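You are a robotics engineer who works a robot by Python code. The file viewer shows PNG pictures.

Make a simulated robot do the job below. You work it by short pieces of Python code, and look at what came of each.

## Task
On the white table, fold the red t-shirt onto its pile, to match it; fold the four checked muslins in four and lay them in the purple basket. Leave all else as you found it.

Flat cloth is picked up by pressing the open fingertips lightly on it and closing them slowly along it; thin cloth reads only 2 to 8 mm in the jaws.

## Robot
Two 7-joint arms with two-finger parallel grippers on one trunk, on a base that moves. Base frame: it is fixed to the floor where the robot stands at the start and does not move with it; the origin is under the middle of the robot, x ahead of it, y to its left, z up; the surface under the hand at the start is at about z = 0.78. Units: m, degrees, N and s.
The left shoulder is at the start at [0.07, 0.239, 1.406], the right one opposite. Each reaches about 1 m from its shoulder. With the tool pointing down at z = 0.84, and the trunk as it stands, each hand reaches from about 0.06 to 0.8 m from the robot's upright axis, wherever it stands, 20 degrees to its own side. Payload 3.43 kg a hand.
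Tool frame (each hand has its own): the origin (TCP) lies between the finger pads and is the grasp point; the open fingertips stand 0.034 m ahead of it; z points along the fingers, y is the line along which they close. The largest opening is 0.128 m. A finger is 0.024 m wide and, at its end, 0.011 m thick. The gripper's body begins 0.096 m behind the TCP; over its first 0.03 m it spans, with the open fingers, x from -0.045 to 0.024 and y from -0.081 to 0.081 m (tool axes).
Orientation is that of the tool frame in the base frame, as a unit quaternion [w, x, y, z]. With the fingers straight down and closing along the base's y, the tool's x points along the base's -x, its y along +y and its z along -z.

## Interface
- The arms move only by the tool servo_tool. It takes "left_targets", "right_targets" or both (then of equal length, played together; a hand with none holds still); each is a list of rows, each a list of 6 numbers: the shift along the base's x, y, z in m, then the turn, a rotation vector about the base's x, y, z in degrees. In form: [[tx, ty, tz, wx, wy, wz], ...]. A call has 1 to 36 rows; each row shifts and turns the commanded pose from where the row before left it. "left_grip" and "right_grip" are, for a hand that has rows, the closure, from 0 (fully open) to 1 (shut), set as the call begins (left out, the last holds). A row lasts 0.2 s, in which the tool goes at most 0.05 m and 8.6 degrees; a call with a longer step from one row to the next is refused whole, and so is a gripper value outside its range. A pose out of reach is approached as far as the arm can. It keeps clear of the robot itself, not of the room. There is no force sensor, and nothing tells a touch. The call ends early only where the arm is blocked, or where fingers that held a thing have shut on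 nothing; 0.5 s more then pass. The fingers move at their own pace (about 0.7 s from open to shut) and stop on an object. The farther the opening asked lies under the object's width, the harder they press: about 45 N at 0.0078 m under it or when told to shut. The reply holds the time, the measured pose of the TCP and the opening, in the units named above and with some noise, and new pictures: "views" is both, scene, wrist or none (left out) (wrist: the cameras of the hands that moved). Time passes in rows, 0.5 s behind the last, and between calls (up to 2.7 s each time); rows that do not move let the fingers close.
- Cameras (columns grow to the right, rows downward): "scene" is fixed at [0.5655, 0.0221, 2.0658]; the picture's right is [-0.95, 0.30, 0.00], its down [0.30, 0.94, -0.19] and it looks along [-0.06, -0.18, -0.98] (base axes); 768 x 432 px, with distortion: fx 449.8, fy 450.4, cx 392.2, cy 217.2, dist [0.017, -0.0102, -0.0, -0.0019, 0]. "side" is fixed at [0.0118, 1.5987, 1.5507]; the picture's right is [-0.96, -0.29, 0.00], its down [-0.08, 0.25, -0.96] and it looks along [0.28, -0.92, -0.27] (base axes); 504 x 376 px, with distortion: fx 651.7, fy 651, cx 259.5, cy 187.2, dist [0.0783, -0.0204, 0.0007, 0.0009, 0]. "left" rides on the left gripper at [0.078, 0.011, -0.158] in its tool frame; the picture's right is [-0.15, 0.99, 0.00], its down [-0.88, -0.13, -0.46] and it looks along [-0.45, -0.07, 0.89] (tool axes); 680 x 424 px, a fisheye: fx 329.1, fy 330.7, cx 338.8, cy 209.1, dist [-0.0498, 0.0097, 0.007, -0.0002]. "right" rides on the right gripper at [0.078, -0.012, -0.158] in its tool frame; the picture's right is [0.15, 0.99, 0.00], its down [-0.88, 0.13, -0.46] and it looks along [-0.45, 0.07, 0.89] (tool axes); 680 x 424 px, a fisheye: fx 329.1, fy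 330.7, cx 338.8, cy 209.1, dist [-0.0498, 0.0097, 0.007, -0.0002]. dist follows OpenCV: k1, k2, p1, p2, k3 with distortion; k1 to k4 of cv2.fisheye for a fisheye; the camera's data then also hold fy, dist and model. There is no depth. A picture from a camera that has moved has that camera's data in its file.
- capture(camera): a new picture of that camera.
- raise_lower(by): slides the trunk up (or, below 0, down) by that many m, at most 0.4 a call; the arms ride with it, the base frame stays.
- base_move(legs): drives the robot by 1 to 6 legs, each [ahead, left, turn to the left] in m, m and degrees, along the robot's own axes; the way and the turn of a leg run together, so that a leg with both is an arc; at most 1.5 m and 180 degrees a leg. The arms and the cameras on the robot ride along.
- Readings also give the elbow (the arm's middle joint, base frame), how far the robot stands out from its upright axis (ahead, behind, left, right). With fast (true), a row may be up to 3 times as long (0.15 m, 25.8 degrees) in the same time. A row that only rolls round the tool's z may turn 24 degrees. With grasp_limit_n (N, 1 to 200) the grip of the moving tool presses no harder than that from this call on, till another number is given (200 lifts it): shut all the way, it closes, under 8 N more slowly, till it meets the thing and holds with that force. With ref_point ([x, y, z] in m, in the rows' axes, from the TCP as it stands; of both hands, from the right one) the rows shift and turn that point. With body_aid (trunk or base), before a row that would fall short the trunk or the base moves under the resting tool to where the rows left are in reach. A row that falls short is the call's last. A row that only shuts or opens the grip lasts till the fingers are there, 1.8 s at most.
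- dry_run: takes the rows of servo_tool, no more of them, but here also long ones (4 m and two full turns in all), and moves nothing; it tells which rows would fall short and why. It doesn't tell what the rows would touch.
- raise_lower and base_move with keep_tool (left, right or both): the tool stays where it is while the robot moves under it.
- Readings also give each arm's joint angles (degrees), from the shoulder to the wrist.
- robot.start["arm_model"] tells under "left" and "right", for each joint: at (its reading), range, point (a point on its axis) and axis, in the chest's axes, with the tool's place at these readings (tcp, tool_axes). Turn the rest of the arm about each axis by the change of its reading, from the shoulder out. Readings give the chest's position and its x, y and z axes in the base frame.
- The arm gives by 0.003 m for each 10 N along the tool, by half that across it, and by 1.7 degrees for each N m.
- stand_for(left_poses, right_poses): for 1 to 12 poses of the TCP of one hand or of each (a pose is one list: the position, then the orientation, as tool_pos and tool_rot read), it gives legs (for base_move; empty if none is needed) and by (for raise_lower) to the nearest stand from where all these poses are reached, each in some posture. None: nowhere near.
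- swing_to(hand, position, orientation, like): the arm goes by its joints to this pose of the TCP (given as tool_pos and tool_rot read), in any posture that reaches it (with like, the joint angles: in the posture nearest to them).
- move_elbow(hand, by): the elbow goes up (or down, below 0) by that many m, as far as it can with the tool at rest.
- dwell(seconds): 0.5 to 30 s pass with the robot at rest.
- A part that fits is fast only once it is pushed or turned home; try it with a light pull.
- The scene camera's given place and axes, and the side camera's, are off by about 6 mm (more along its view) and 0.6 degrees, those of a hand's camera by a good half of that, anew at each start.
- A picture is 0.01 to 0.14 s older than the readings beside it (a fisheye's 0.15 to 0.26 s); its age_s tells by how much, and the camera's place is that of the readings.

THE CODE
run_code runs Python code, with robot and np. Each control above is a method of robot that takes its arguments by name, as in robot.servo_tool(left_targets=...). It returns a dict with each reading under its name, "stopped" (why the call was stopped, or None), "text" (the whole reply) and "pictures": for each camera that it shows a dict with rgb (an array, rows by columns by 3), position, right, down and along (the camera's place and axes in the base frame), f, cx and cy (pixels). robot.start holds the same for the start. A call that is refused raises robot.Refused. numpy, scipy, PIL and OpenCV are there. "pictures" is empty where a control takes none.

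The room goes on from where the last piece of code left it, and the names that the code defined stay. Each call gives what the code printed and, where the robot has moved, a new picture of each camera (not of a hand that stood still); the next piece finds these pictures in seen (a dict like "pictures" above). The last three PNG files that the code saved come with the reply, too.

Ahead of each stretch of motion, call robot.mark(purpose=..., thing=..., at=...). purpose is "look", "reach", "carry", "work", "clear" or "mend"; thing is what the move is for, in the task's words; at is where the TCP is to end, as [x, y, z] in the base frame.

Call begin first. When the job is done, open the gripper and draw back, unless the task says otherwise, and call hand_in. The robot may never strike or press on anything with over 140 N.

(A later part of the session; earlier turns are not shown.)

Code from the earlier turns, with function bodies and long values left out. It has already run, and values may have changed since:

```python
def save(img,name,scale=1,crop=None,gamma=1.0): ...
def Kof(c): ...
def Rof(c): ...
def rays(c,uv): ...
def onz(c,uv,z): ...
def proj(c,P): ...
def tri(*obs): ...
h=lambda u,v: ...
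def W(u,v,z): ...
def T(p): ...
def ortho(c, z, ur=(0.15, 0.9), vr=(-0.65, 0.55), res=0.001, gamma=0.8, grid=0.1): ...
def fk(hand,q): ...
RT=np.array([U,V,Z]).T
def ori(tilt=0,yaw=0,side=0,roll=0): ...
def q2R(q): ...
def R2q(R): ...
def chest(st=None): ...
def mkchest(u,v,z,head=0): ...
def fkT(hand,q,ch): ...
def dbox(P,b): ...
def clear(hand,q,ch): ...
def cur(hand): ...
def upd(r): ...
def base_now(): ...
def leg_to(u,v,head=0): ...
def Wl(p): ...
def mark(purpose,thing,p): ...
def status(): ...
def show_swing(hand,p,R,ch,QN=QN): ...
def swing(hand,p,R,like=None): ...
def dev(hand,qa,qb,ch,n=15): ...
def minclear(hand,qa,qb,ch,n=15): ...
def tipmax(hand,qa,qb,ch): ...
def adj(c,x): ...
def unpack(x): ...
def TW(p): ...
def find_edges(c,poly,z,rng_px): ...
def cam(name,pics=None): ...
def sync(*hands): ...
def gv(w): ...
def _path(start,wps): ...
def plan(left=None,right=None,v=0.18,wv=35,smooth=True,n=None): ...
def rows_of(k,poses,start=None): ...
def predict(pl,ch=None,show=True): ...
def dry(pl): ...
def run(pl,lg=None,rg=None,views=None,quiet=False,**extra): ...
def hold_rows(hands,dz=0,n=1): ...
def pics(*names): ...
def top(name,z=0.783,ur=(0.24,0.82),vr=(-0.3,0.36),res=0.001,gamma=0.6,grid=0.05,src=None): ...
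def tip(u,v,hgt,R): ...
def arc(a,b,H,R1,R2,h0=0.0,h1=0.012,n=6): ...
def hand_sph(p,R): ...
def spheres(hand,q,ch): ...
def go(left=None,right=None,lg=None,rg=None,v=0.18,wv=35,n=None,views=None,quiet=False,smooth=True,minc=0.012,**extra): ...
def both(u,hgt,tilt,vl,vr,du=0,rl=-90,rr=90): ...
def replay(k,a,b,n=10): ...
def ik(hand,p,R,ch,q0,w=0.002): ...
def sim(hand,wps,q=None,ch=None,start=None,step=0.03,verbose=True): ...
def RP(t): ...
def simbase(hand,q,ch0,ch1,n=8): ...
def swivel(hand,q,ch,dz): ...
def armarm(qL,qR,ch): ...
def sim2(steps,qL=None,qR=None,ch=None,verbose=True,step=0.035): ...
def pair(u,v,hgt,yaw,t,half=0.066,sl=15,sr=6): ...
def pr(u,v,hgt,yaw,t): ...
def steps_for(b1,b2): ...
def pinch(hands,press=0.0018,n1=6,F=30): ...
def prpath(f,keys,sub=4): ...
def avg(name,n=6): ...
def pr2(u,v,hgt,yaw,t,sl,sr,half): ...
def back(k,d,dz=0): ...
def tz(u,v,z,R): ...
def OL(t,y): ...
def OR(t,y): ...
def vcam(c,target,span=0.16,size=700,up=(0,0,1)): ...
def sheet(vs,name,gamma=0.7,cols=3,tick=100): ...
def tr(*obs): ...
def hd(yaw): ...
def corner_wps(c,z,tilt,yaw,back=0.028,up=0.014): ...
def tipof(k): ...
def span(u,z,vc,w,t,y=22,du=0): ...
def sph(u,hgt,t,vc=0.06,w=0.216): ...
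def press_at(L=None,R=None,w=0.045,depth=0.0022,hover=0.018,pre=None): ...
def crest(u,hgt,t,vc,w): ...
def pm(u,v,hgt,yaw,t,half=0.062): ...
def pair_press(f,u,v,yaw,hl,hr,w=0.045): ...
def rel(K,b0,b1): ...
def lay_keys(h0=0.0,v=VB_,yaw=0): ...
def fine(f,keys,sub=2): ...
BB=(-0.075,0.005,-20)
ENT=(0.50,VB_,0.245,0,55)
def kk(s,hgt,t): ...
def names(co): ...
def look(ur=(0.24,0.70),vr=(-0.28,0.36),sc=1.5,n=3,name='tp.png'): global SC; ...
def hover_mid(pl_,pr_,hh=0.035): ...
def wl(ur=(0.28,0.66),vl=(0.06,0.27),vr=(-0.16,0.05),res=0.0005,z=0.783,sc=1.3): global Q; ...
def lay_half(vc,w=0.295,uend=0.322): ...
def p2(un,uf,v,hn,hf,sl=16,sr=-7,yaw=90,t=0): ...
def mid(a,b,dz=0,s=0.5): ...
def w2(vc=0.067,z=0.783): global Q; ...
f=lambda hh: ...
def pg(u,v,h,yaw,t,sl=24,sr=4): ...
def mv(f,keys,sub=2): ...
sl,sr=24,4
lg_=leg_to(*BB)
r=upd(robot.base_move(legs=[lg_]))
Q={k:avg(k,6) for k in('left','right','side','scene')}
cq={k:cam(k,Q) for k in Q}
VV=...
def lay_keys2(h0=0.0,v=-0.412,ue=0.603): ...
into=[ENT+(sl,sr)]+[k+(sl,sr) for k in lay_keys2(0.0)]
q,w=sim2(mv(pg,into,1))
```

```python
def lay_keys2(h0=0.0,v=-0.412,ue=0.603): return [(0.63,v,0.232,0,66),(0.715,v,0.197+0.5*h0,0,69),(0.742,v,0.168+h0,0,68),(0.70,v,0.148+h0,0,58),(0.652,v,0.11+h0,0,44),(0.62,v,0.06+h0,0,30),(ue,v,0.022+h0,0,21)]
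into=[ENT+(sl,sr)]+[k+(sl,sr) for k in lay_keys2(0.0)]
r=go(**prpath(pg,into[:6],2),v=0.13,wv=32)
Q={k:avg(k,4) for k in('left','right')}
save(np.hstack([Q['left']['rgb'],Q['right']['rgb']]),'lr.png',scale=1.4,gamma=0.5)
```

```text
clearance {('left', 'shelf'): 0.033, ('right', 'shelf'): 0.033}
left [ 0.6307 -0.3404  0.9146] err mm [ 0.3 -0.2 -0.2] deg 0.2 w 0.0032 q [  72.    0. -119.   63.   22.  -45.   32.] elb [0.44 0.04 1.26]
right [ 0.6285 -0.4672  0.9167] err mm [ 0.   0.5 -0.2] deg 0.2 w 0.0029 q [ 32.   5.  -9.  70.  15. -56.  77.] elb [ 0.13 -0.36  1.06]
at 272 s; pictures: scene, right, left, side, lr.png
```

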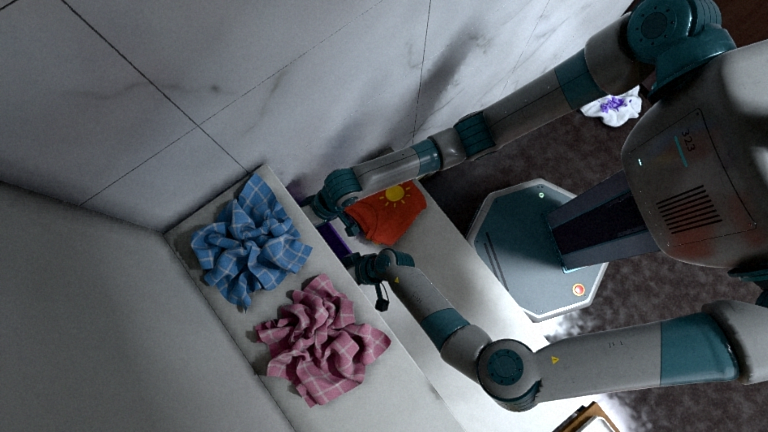

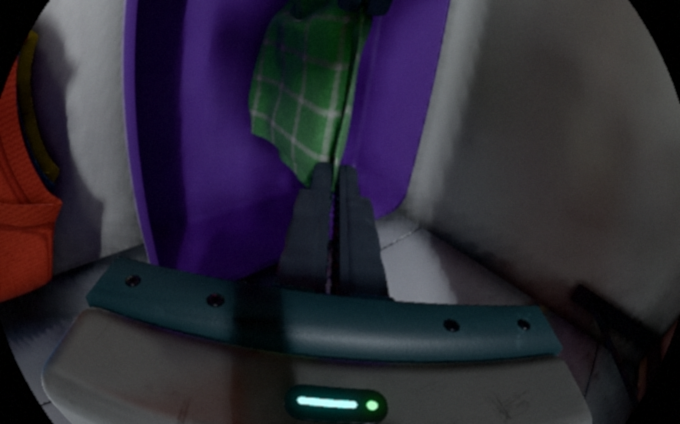

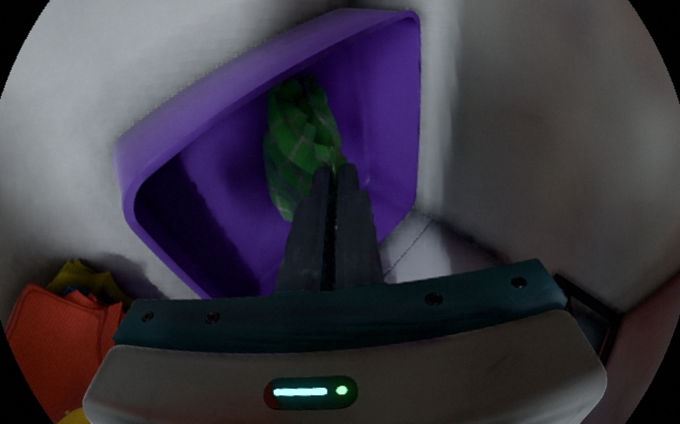

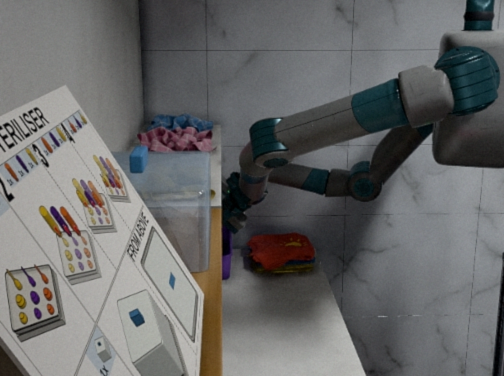

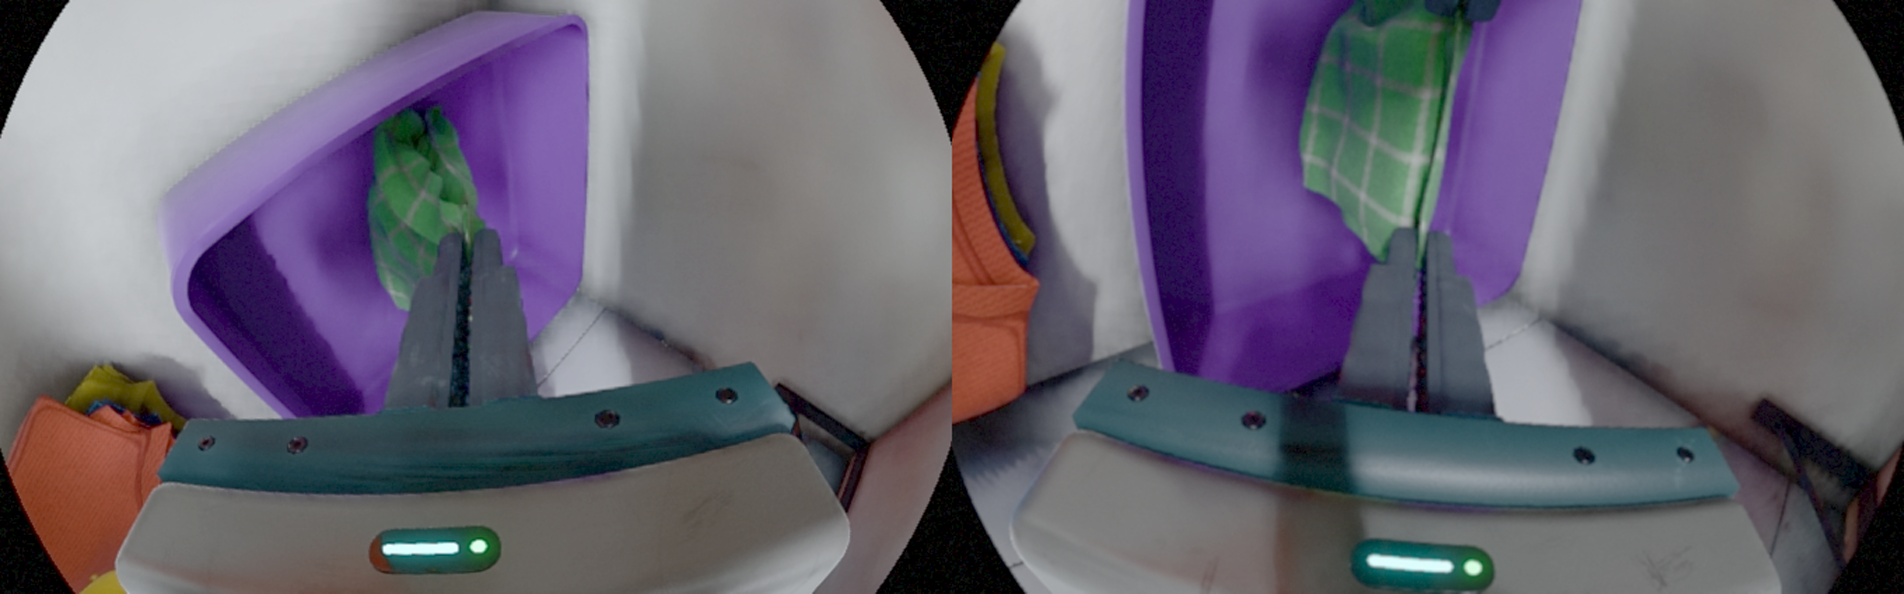

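```python
r=go(**prpath(pg,into[5:],2),v=0.09,wv=28)
Q={k:avg(k,6) for k in('left','right')}
save(np.hstack([Q['left']['rgb'],Q['right']['rgb']]),'lr.png',scale=1.4,gamma=0.45)
save(np.hstack([top(k,z=0.792,src=Q,ur=(0.52,0.82),vr=(-0.56,-0.26),res=0.0005,grid=0.02,gamma=0.45) for k in('left','right')]),'w.png',scale=1.4)
```

```text
clearance {('left', 'shelf'): 0.036}
left [ 0.5918 -0.3401  0.8335] err mm [-0.1  0.1  0. ] deg 0.2 w 0.0032 q [  68.   -3. -120.   49.   61.  -29.    6.] elb [0.42 0.02 1.23]
right [ 0.5913 -0.4661  0.8366] err mm [0.5 1.5 0.4] deg 0.2 w 0.0029 q [ 39.   4. -12.  52.  11. -69.  78.] elb [ 0.18 -0.37  1.09]
at 275 s; pictures: scene, right, left, side, lr.png, w.png
```

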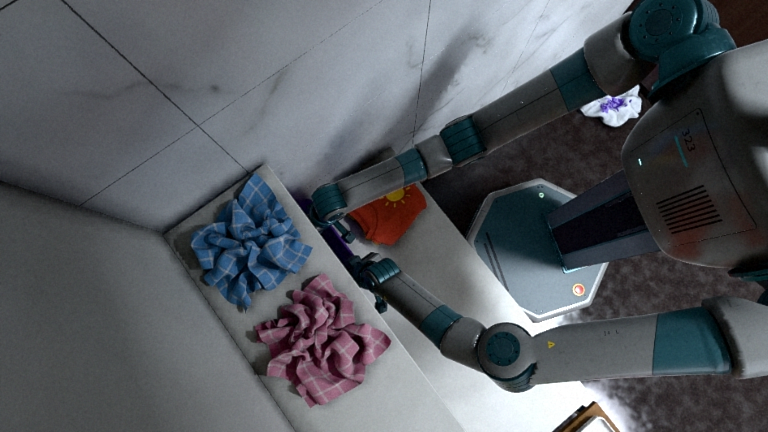

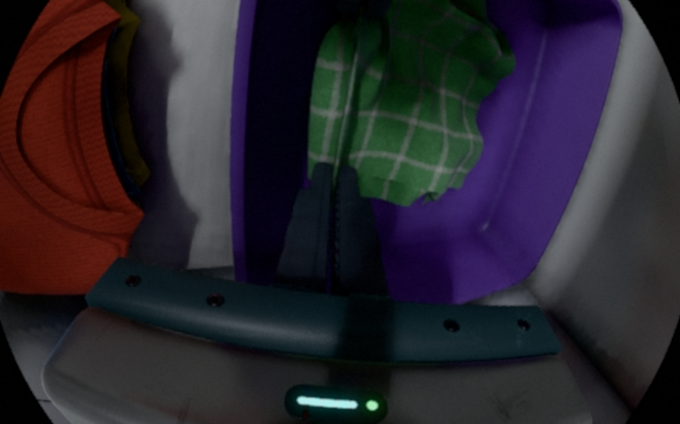

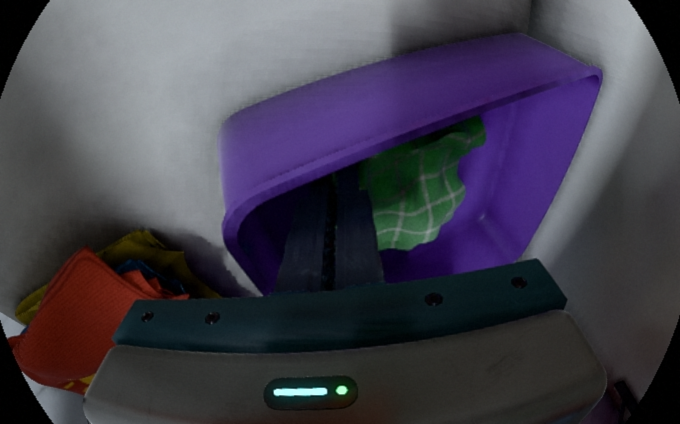

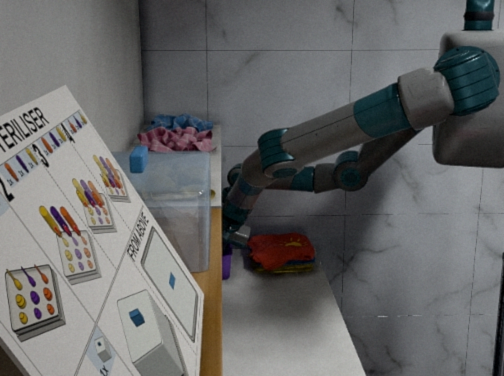

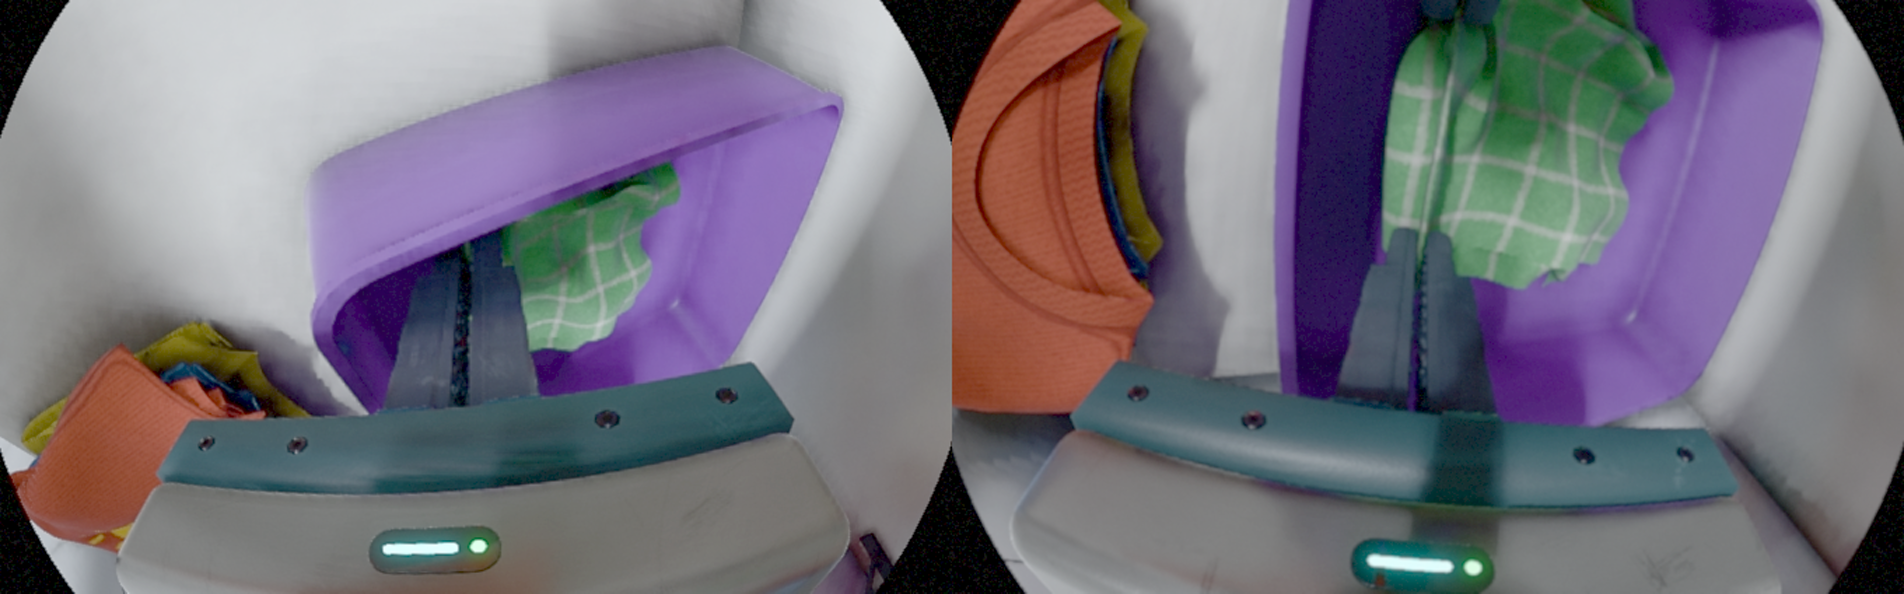

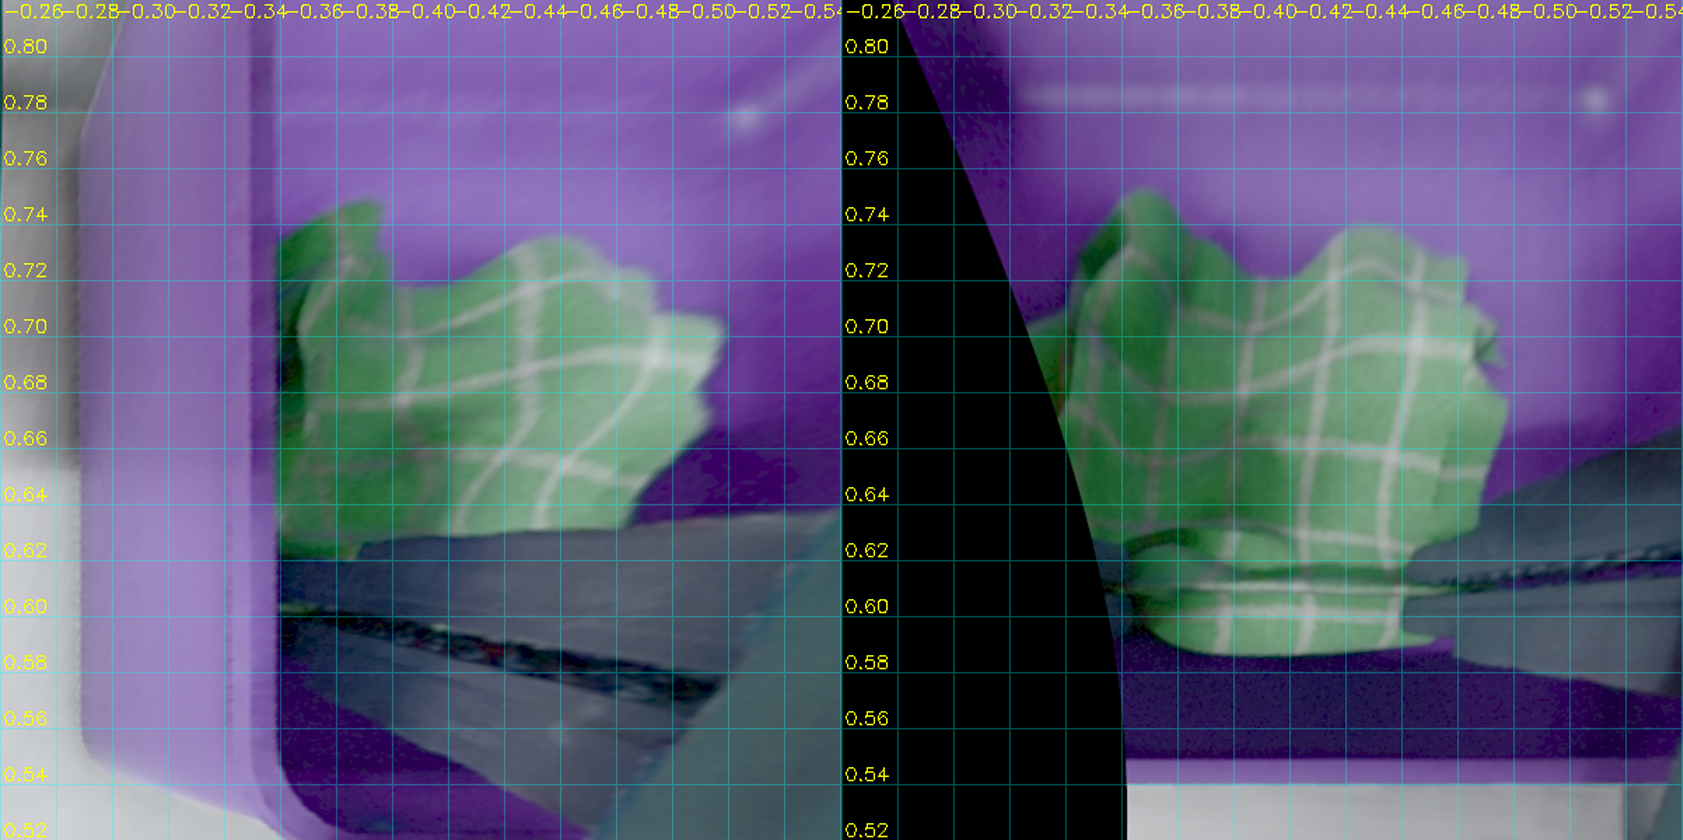

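```python
def cam_at(k,p,R):
    c=dict(cam(k,pics(k))); p0,R0_,_=cur(k); M=RT@R@R0_.T@RT.T
    c['position']=TW(p)+M@(np.array(c['position'])-TW(p0))
    for a in('right','down','along'): c[a]=M@np.array(c[a])
    return c
E=pg(*ENT)
cl=cam_at('left',np.array([0.4739,-0.3419,1.0439]),E[0][1]); cr=cam_at('right',np.array([0.4692,-0.4686,1.0452]),E[1][1])
def onv(c,uv,v):
    d=T(rays(c,np.array([uv],float))[0]); p=T(c['position']); return (p+d*(v-p[1])/d[1]).round(3)
print('low end',tr((cl,(479,138)),(cr,(478,170))))
for uv in((479,138),(490,146),(527,205),(541,160)): print(uv,onv(cl,uv,-0.49))
def lay_keys3(h0=0.0,v=-0.412): return [(0.72,v,0.19+0.5*h0,0,69),(0.775,v,0.175+h0,0,72),(0.772,v,0.158+h0,0,70),(0.73,v,0.14+h0,0,60),(0.68,v,0.103+h0,0,48),(0.638,v,0.058+h0,0,38),(0.613,v,0.02+h0,0,30)]
ks=[into[-1],(0.62,-0.412,0.085,0,32,sl,sr),(0.655,-0.412,0.16,0,52,sl,sr)]+[k+(sl,sr) for k in lay_keys3()]
q,w=sim2(mv(pg,ks,1)); print({a_:b for a_,b in w.items() if b<0.06})
```

```text
low end (array([ 0.7977, -0.5251,  1.0718]), [0.0013, 0.0013])
(479, 138) [ 0.752 -0.49   1.076]
(490, 146) [ 0.743 -0.49   1.094]
(527, 205) [ 0.663 -0.49   1.162]
(541, 160) [ 0.753 -0.49   1.17 ]
m L [ 0.6  -0.34  0.89] [  72    0 -117   62   38  -39   23] [0.44 0.04 1.26] R [ 0.6  -0.47  0.9 ] [ 34   5 -10  67  13 -68  78] [ 0.15 -0.37  1.07] {'lshelf': 0.034, 'arms': 0.025, '_p': (4, 10)}
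m L [ 0.63 -0.34  0.96] [  74    1 -118   70   15  -54   34] [0.45 0.04 1.27] R [ 0.63 -0.47  0.96] [ 29   5  -7  77  17 -54  76] [ 0.12 -0.36  1.05] {'lshelf': 0.038, 'arms': 0.025, '_p': (4, 10)}
m L [ 0.69 -0.34  0.98] [  72   -2 -122   59   -1  -55   40] [0.44 0.03 1.26] R [ 0.69 -0.47  0.98] [ 33   5  -9  65  27 -29  68] [ 0.14 -0.37  1.06] {'lshelf': 0.037, 'arms': 0.025, '_p': (4, 10)}
m L [ 0.75 -0.34  0.97] [  68   -6 -123   39   -6  -43   43] [ 0.41 -0.    1.23] R [ 0.74 -0.47  0.97] [ 43   5 -21  42  46 -12  60] [ 0.2  -0.38  1.11] {'lshelf': 0.032, 'arms': 0.025, '_p': (4, 10)}
m L [ 0.74 -0.34  0.95] [  66   -7 -123   36   -5  -41   44] [ 0.4  -0.    1.22] R [ 0.74 -0.47  0.95] [ 44   5 -22  40  46 -12  59] [ 0.2  -0.38  1.12] {'lshelf': 0.038, 'arms': 0.025, '_p': (4, 10)}
m L [ 0.7  -0.34  0.94] [  70   -3 -121   50    6  -43   38] [0.43 0.02 1.24] R [ 0.7  -0.47  0.94] [ 38   5 -13  54  24 -31  73] [ 0.17 -0.37  1.09] {'lshelf': 0.033, 'arms': 0.025, '_p': (4, 10)}
m L [ 0.66 -0.34  0.91] [  70   -2 -120   55   18  -42   33] [0.43 0.02 1.25] R [ 0.65 -0.47  0.91] [ 35   6 -13  61  19 -46  78] [ 0.15 -0.38  1.07] {'lshelf': 0.035, 'arms': 0.025, '_p': (4, 10)}
m L [ 0.62 -0.34  0.86] [  68   -2 -120   55   28  -37   29] [0.43 0.02 1.23] R [ 0.62 -0.47  0.87] [ 34   7 -14  61  17 -55  79] [ 0.14 -0.38  1.07] {'lbasket': 0.039, 'arms': 0.025, '_p': (4, 10)}
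m L [ 0.6  -0.34  0.83] [  66   -4 -121   50   41  -31   22] [0.41 0.02 1.22] R [ 0.6  -0.47  0.83] [ 35   6 -15  56  16 -59  79] [ 0.15 -0.38  1.07] {'lbasket': 0.029, 'lpile': 0.021, 'rpile': 0.028, 'arms': 0.025, '_p': (4, 10)}
{'lshelf': 0.032, 'lbasket': 0.029, 'lpile': 0.021, 'rshelf': 0.057, 'rwall': 0.046, 'rbasket': 0.042, 'rpile': 0.028, 'arms': 0.025, '-err': 0.05}
at 275 s; pictures: none, as the robot has not moved
```

```python
mark('mend','green checked muslin',pg(0.613,-0.412,0.02,0,30)[0][0])
r=go(**prpath(pg,ks[:6],2),v=0.12,wv=32)
Q={k:avg(k,4) for k in('left','right')}
save(np.hstack([Q['left']['rgb'],Q['right']['rgb']]),'lr.png',scale=1.4,gamma=0.45)
```

```text
clearance {('left', 'shelf'): 0.032}
left [ 0.7422 -0.3403  0.951 ] err mm [-0.6 -0.1 -0.1] deg 0.3 w 0.003 q [  66.   -6. -121.   38.   -7.  -42.   42.] elb [0.4  0.   1.22]
right [ 0.7413 -0.4677  0.9519] err mm [ 1.1 -0.1 -0.2] deg 0.1 w 0.0029 q [ 43.   5. -19.  42.  44. -14.  58.] elb [ 0.19 -0.38  1.11]
at 279 s; pictures: scene, right, left, side, lr.png
```

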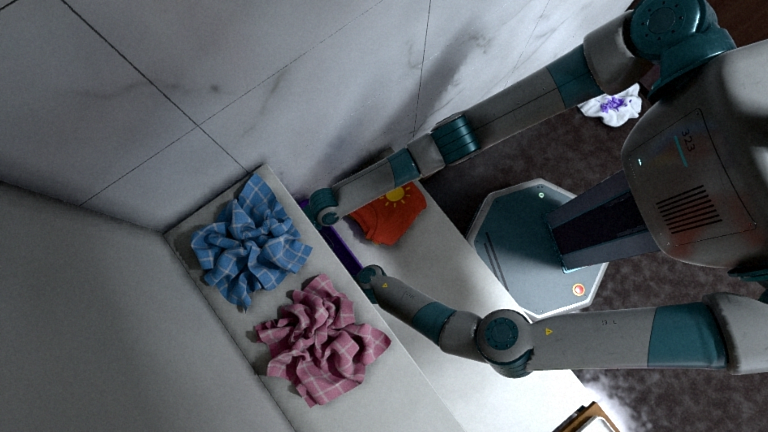

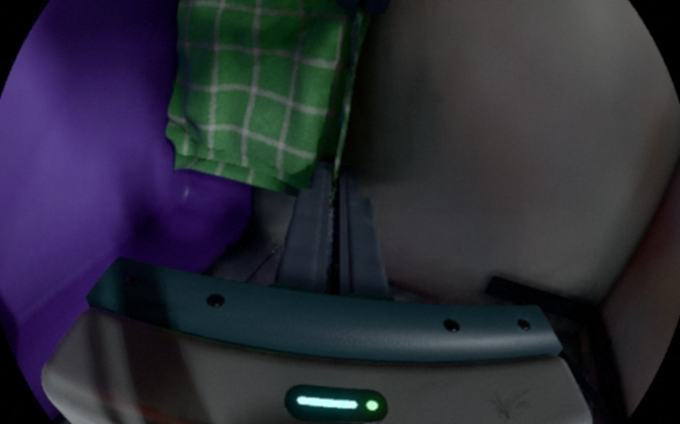

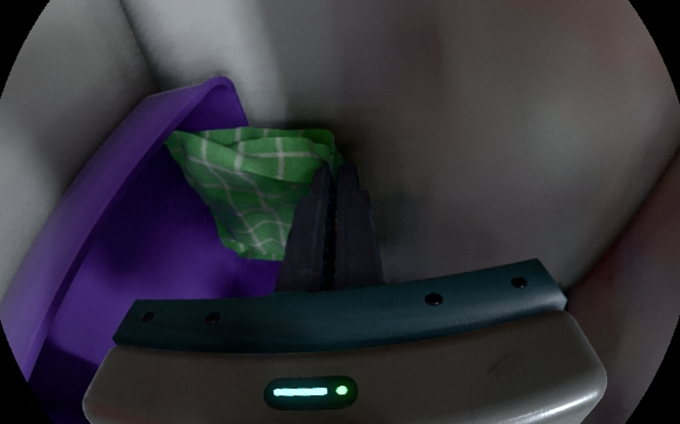

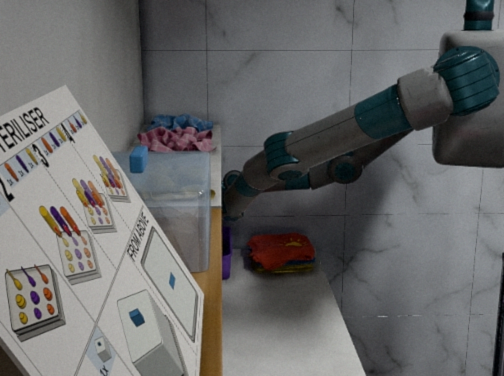

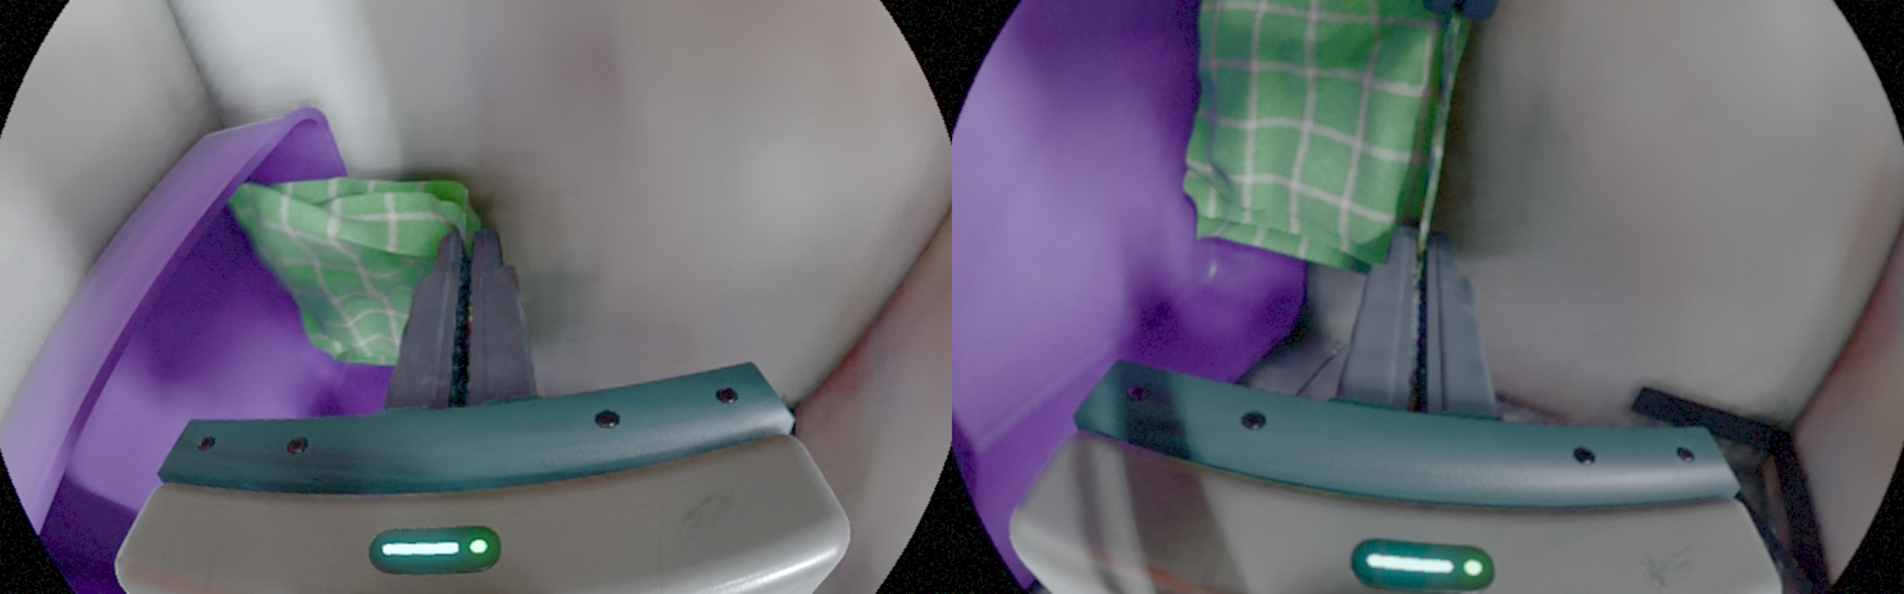

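```python
def lay_keys3(h0=0.0,v=-0.412): return [(0.72,v,0.19+0.5*h0,0,69),(0.775,v,0.175+h0,0,72),(0.772,v,0.156+h0,0,70),(0.742,v,0.127+h0,0,60),(0.692,v,0.082+h0,0,45),(0.647,v,0.043+h0,0,35),(0.611,v,0.019+h0,0,29)]
k2=[ks[5]]+[k+(sl,sr) for k in lay_keys3()[3:]]
q,w=sim2(mv(pg,k2,2),verbose=False); print({a_:b for a_,b in w.items() if b<0.06})
assert min(w.values())>0.015
r=go(**prpath(pg,k2,2),v=0.10,wv=28)
def bask(z=0.792):
    global Q
    Q={k:avg(k,6) for k in('left','right')}
    save(np.hstack([Q['left']['rgb'],Q['right']['rgb']]),'lr.png',scale=1.4,gamma=0.45)
    save(np.hstack([top(k,z=z,src=Q,ur=(0.52,0.82),vr=(-0.56,-0.26),res=0.0005,grid=0.02,gamma=0.45) for k in('left','right')]),'w.png',scale=1.4)
bask()
```

```text
{'lshelf': 0.038, 'lbasket': 0.026, 'lpile': 0.022, 'rwall': 0.046, 'rbasket': 0.039, 'rpile': 0.029, 'arms': 0.025, '-err': 0.05}
clearance {('left', 'shelf'): 0.038, ('left', 'basket'): 0.026, ('left', 'pile'): 0.022, ('right', 'basket'): 0.039, ('right', 'pile'): 0.029}
left [ 0.5958 -0.3398  0.8292] err mm [-0.1  0.4  0.5] deg 0.2 w 0.003 q [  66.   -3. -119.   51.   41.  -32.   20.] elb [0.41 0.02 1.22]
right [ 0.5951 -0.4665  0.8313] err mm [0.6 1.1 0.1] deg 0.1 w 0.0029 q [ 34.   5. -13.  57.  14. -61.  78.] elb [ 0.15 -0.37  1.07]
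at 282 s; pictures: scene, right, left, side, lr.png, w.png
```

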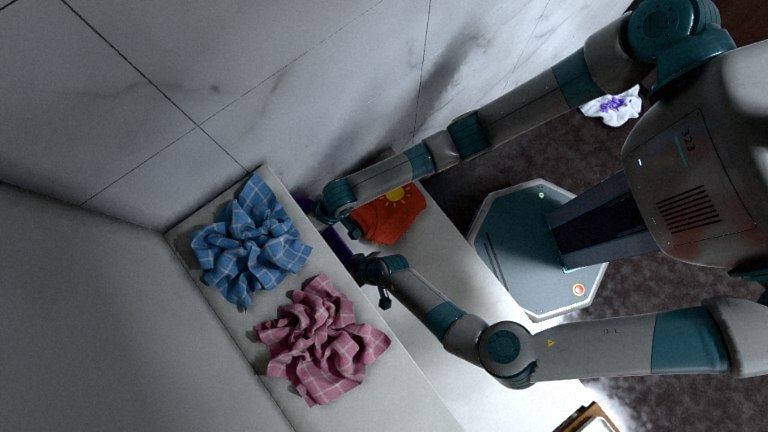

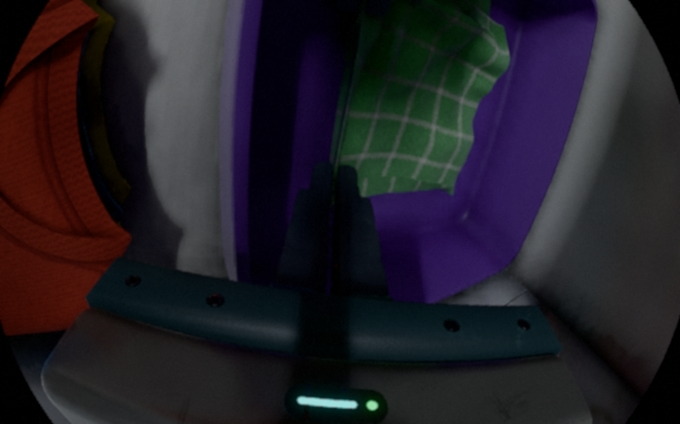

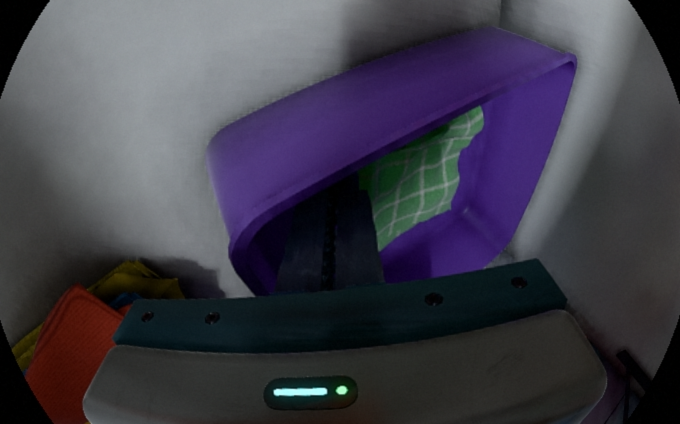

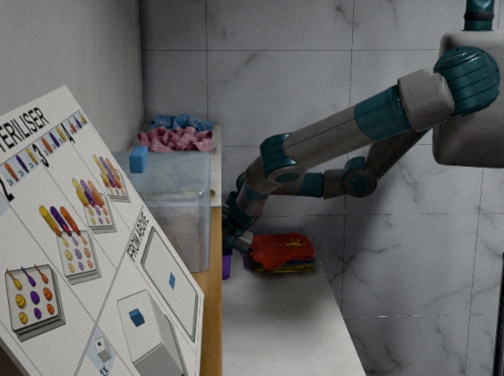

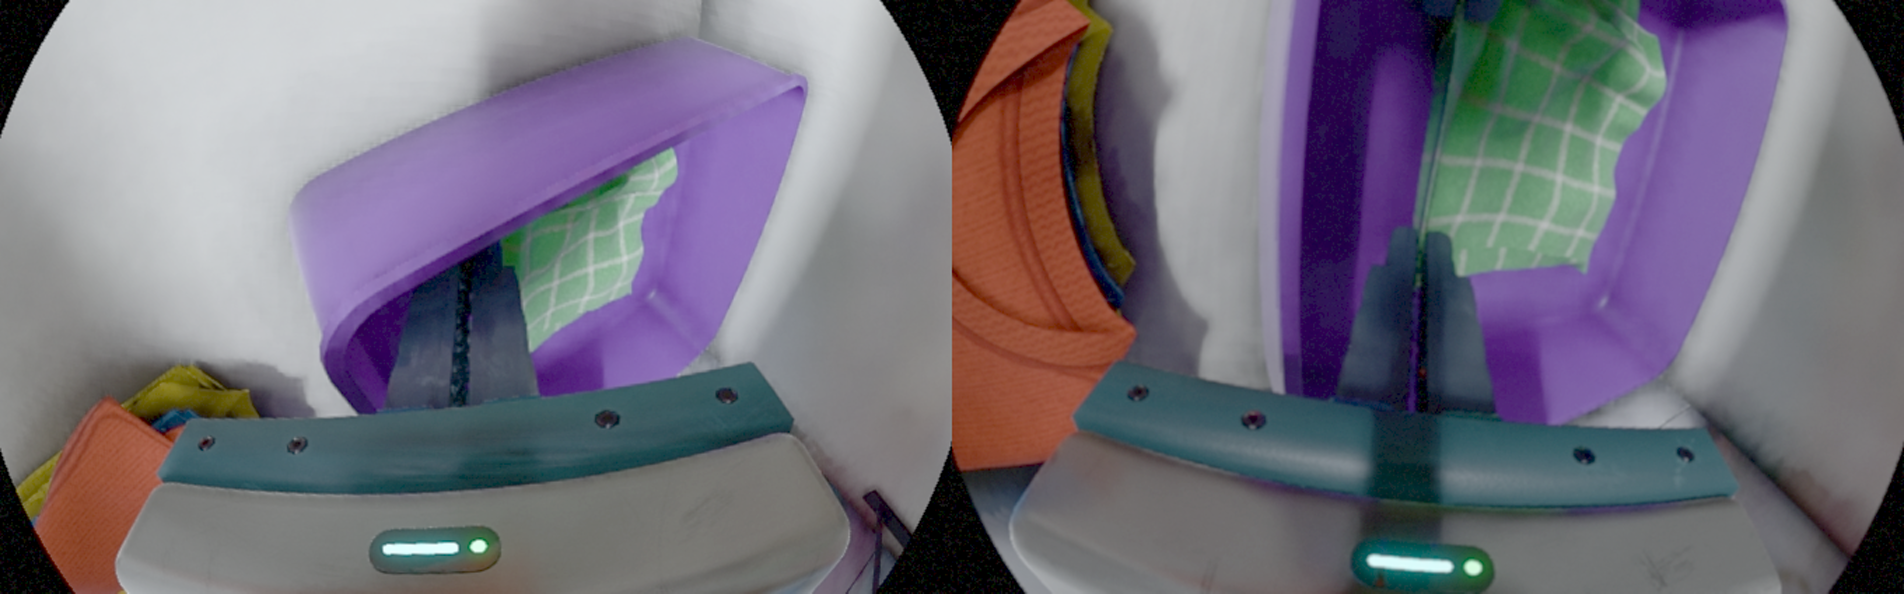

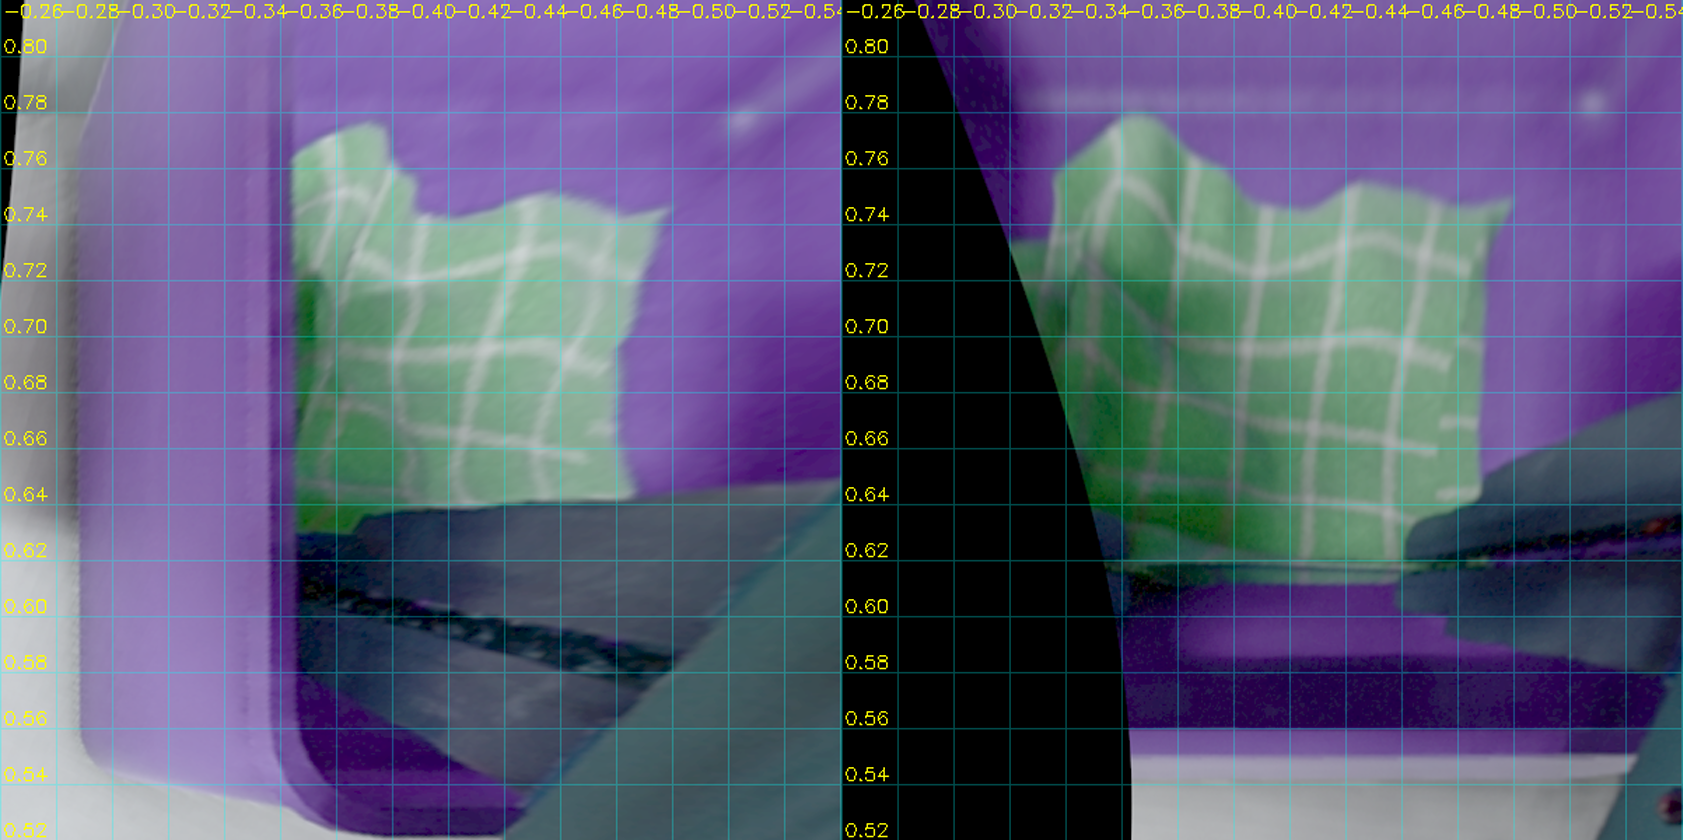

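```python
def leave_basket(h0=0.0,v=-0.412):
    a=pg(0.612,v,0.019+h0,0,26,sl,sr)
    mark('clear',THING,pg(*ENT)[0][0])
    run({'left':[a[0],a[0]],'right':[a[1],a[1]]},lg=0.014,rg=0.014,quiet=True)
    ks=[(0.612,v,0.019+h0,0,26,sl,sr),(0.603,v,0.055+h0,0,26,sl,sr),(0.595,v,0.115+0.5*h0,0,36,sl,sr),(0.56,v,0.19,0,50,sl,sr)]
    q,w=sim2(mv(pg,ks,2),verbose=False); print({a_:b for a_,b in w.items() if b<0.05}); assert min(w.values())>0.015
    return go(**prpath(pg,ks,2),v=0.13)
THING='green checked muslin'
r=leave_basket()
bask()
```

```text
{'lshelf': 0.036, 'lbasket': 0.043, 'lpile': 0.037, 'rwall': 0.046, 'rpile': 0.045, 'arms': 0.025}
clearance {('left', 'shelf'): 0.038, ('left', 'basket'): 0.039, ('left', 'pile'): 0.034}
left [ 0.5363 -0.34    0.993 ] err mm [0.1 0.2 0.5] deg 0.1 w 0.0141 q [  78.    1. -119.   88.   18.  -69.   40.] elb [0.46 0.04 1.3 ]
right [ 0.5338 -0.4666  0.9944] err mm [-0.2  1.   0.1] deg 0.3 w 0.0139 q [ 20.  11.  -7. 100.  19. -67.  81.] elb [ 0.04 -0.38  1.02]
at 286 s; pictures: scene, right, left, side, lr.png, w.png
```

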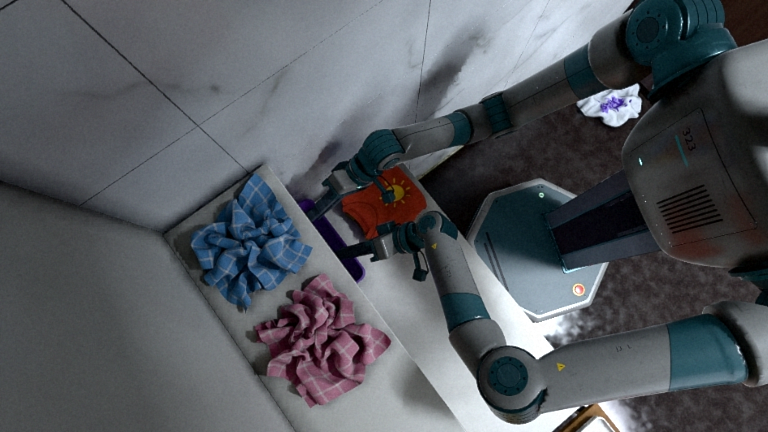

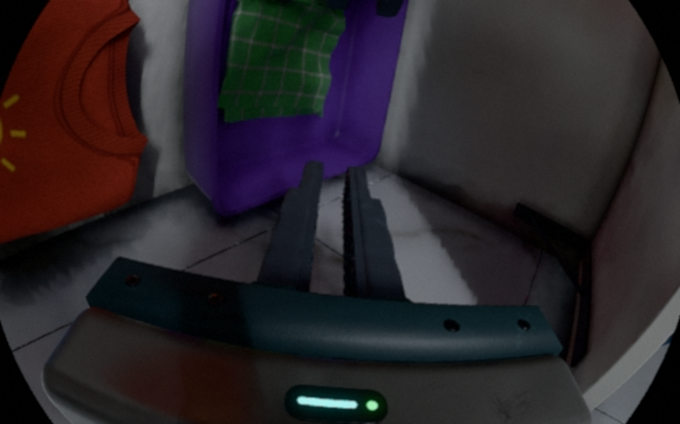

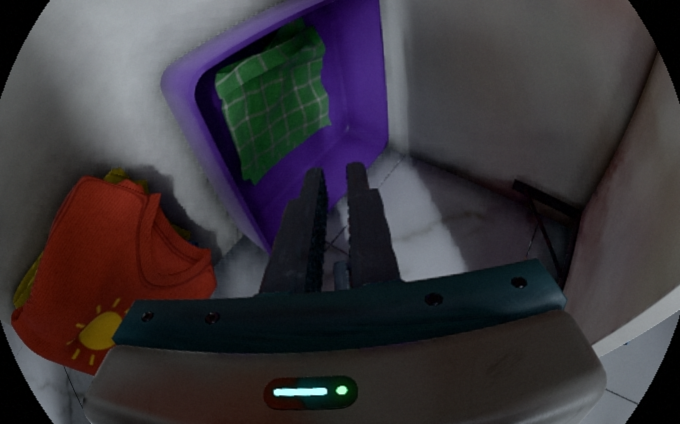

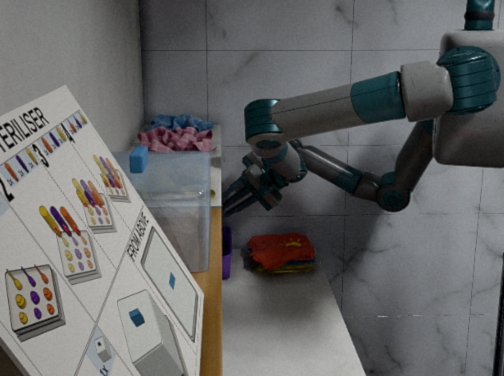

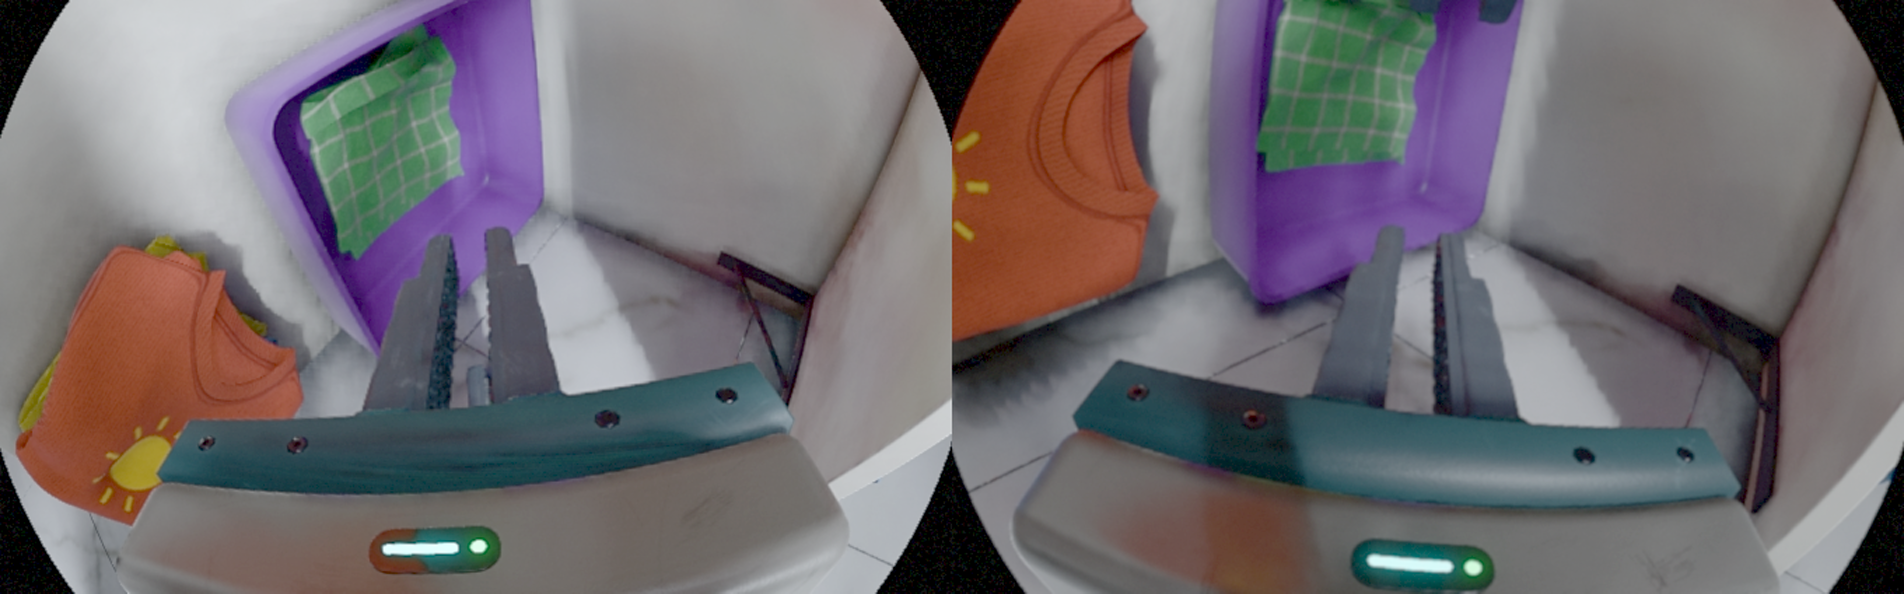

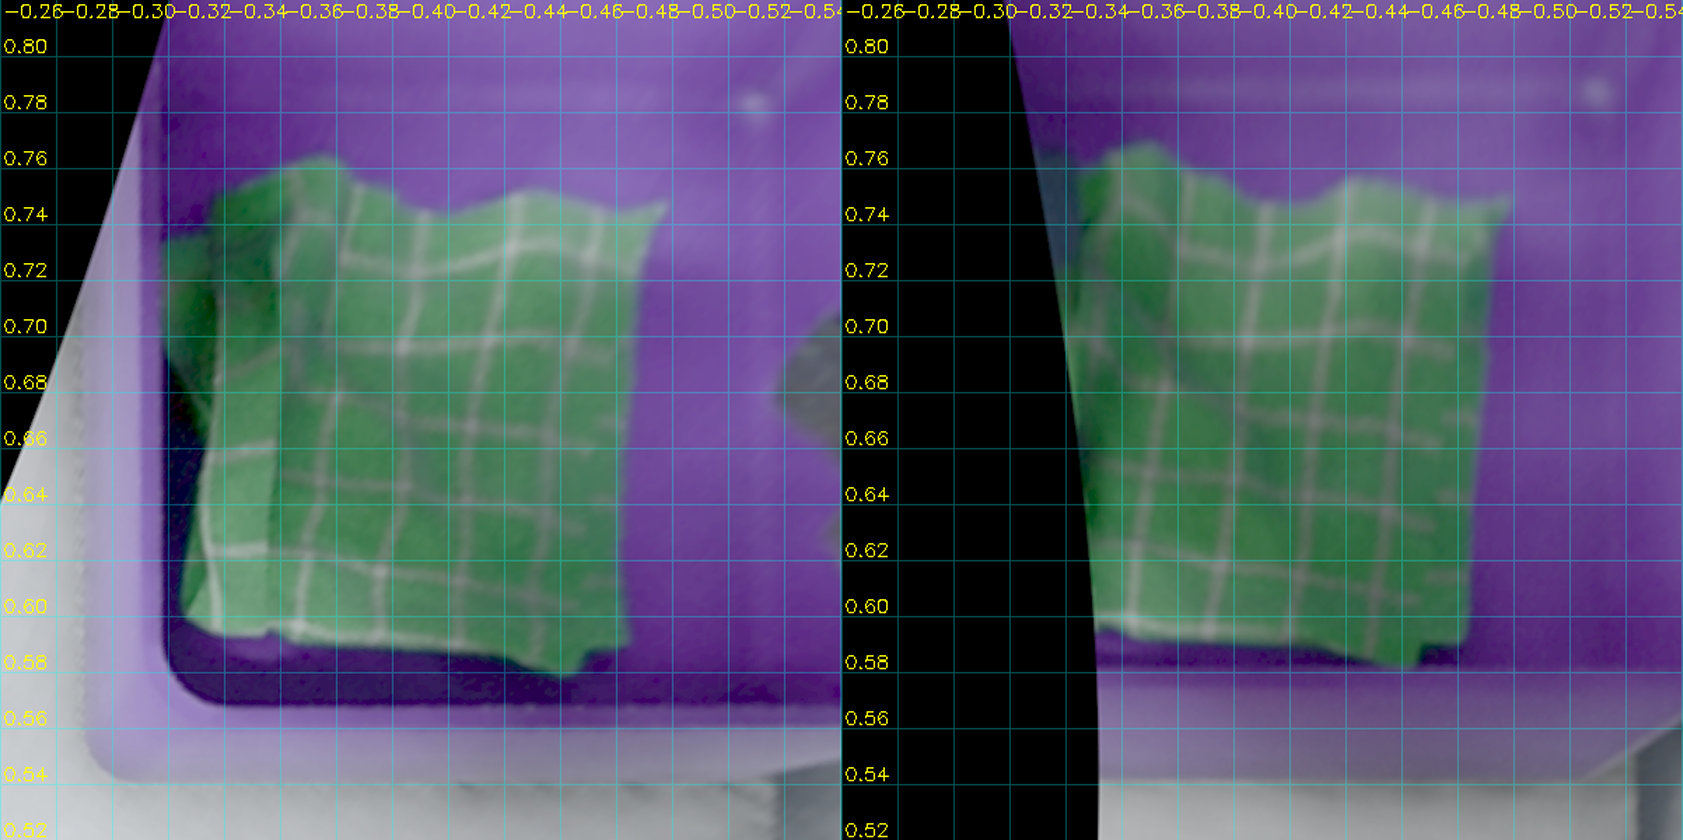

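```python
SC={'scene':avg('scene',10),'side':avg('side',10)}
save(top('scene',z=1.21,src=SC,ur=(0.54,0.82),vr=(-0.57,-0.04),res=0.0004,grid=0.05,gamma=0.8),'tp.png',scale=1.4)
```

```text
at 286 s; pictures: tp.png
```

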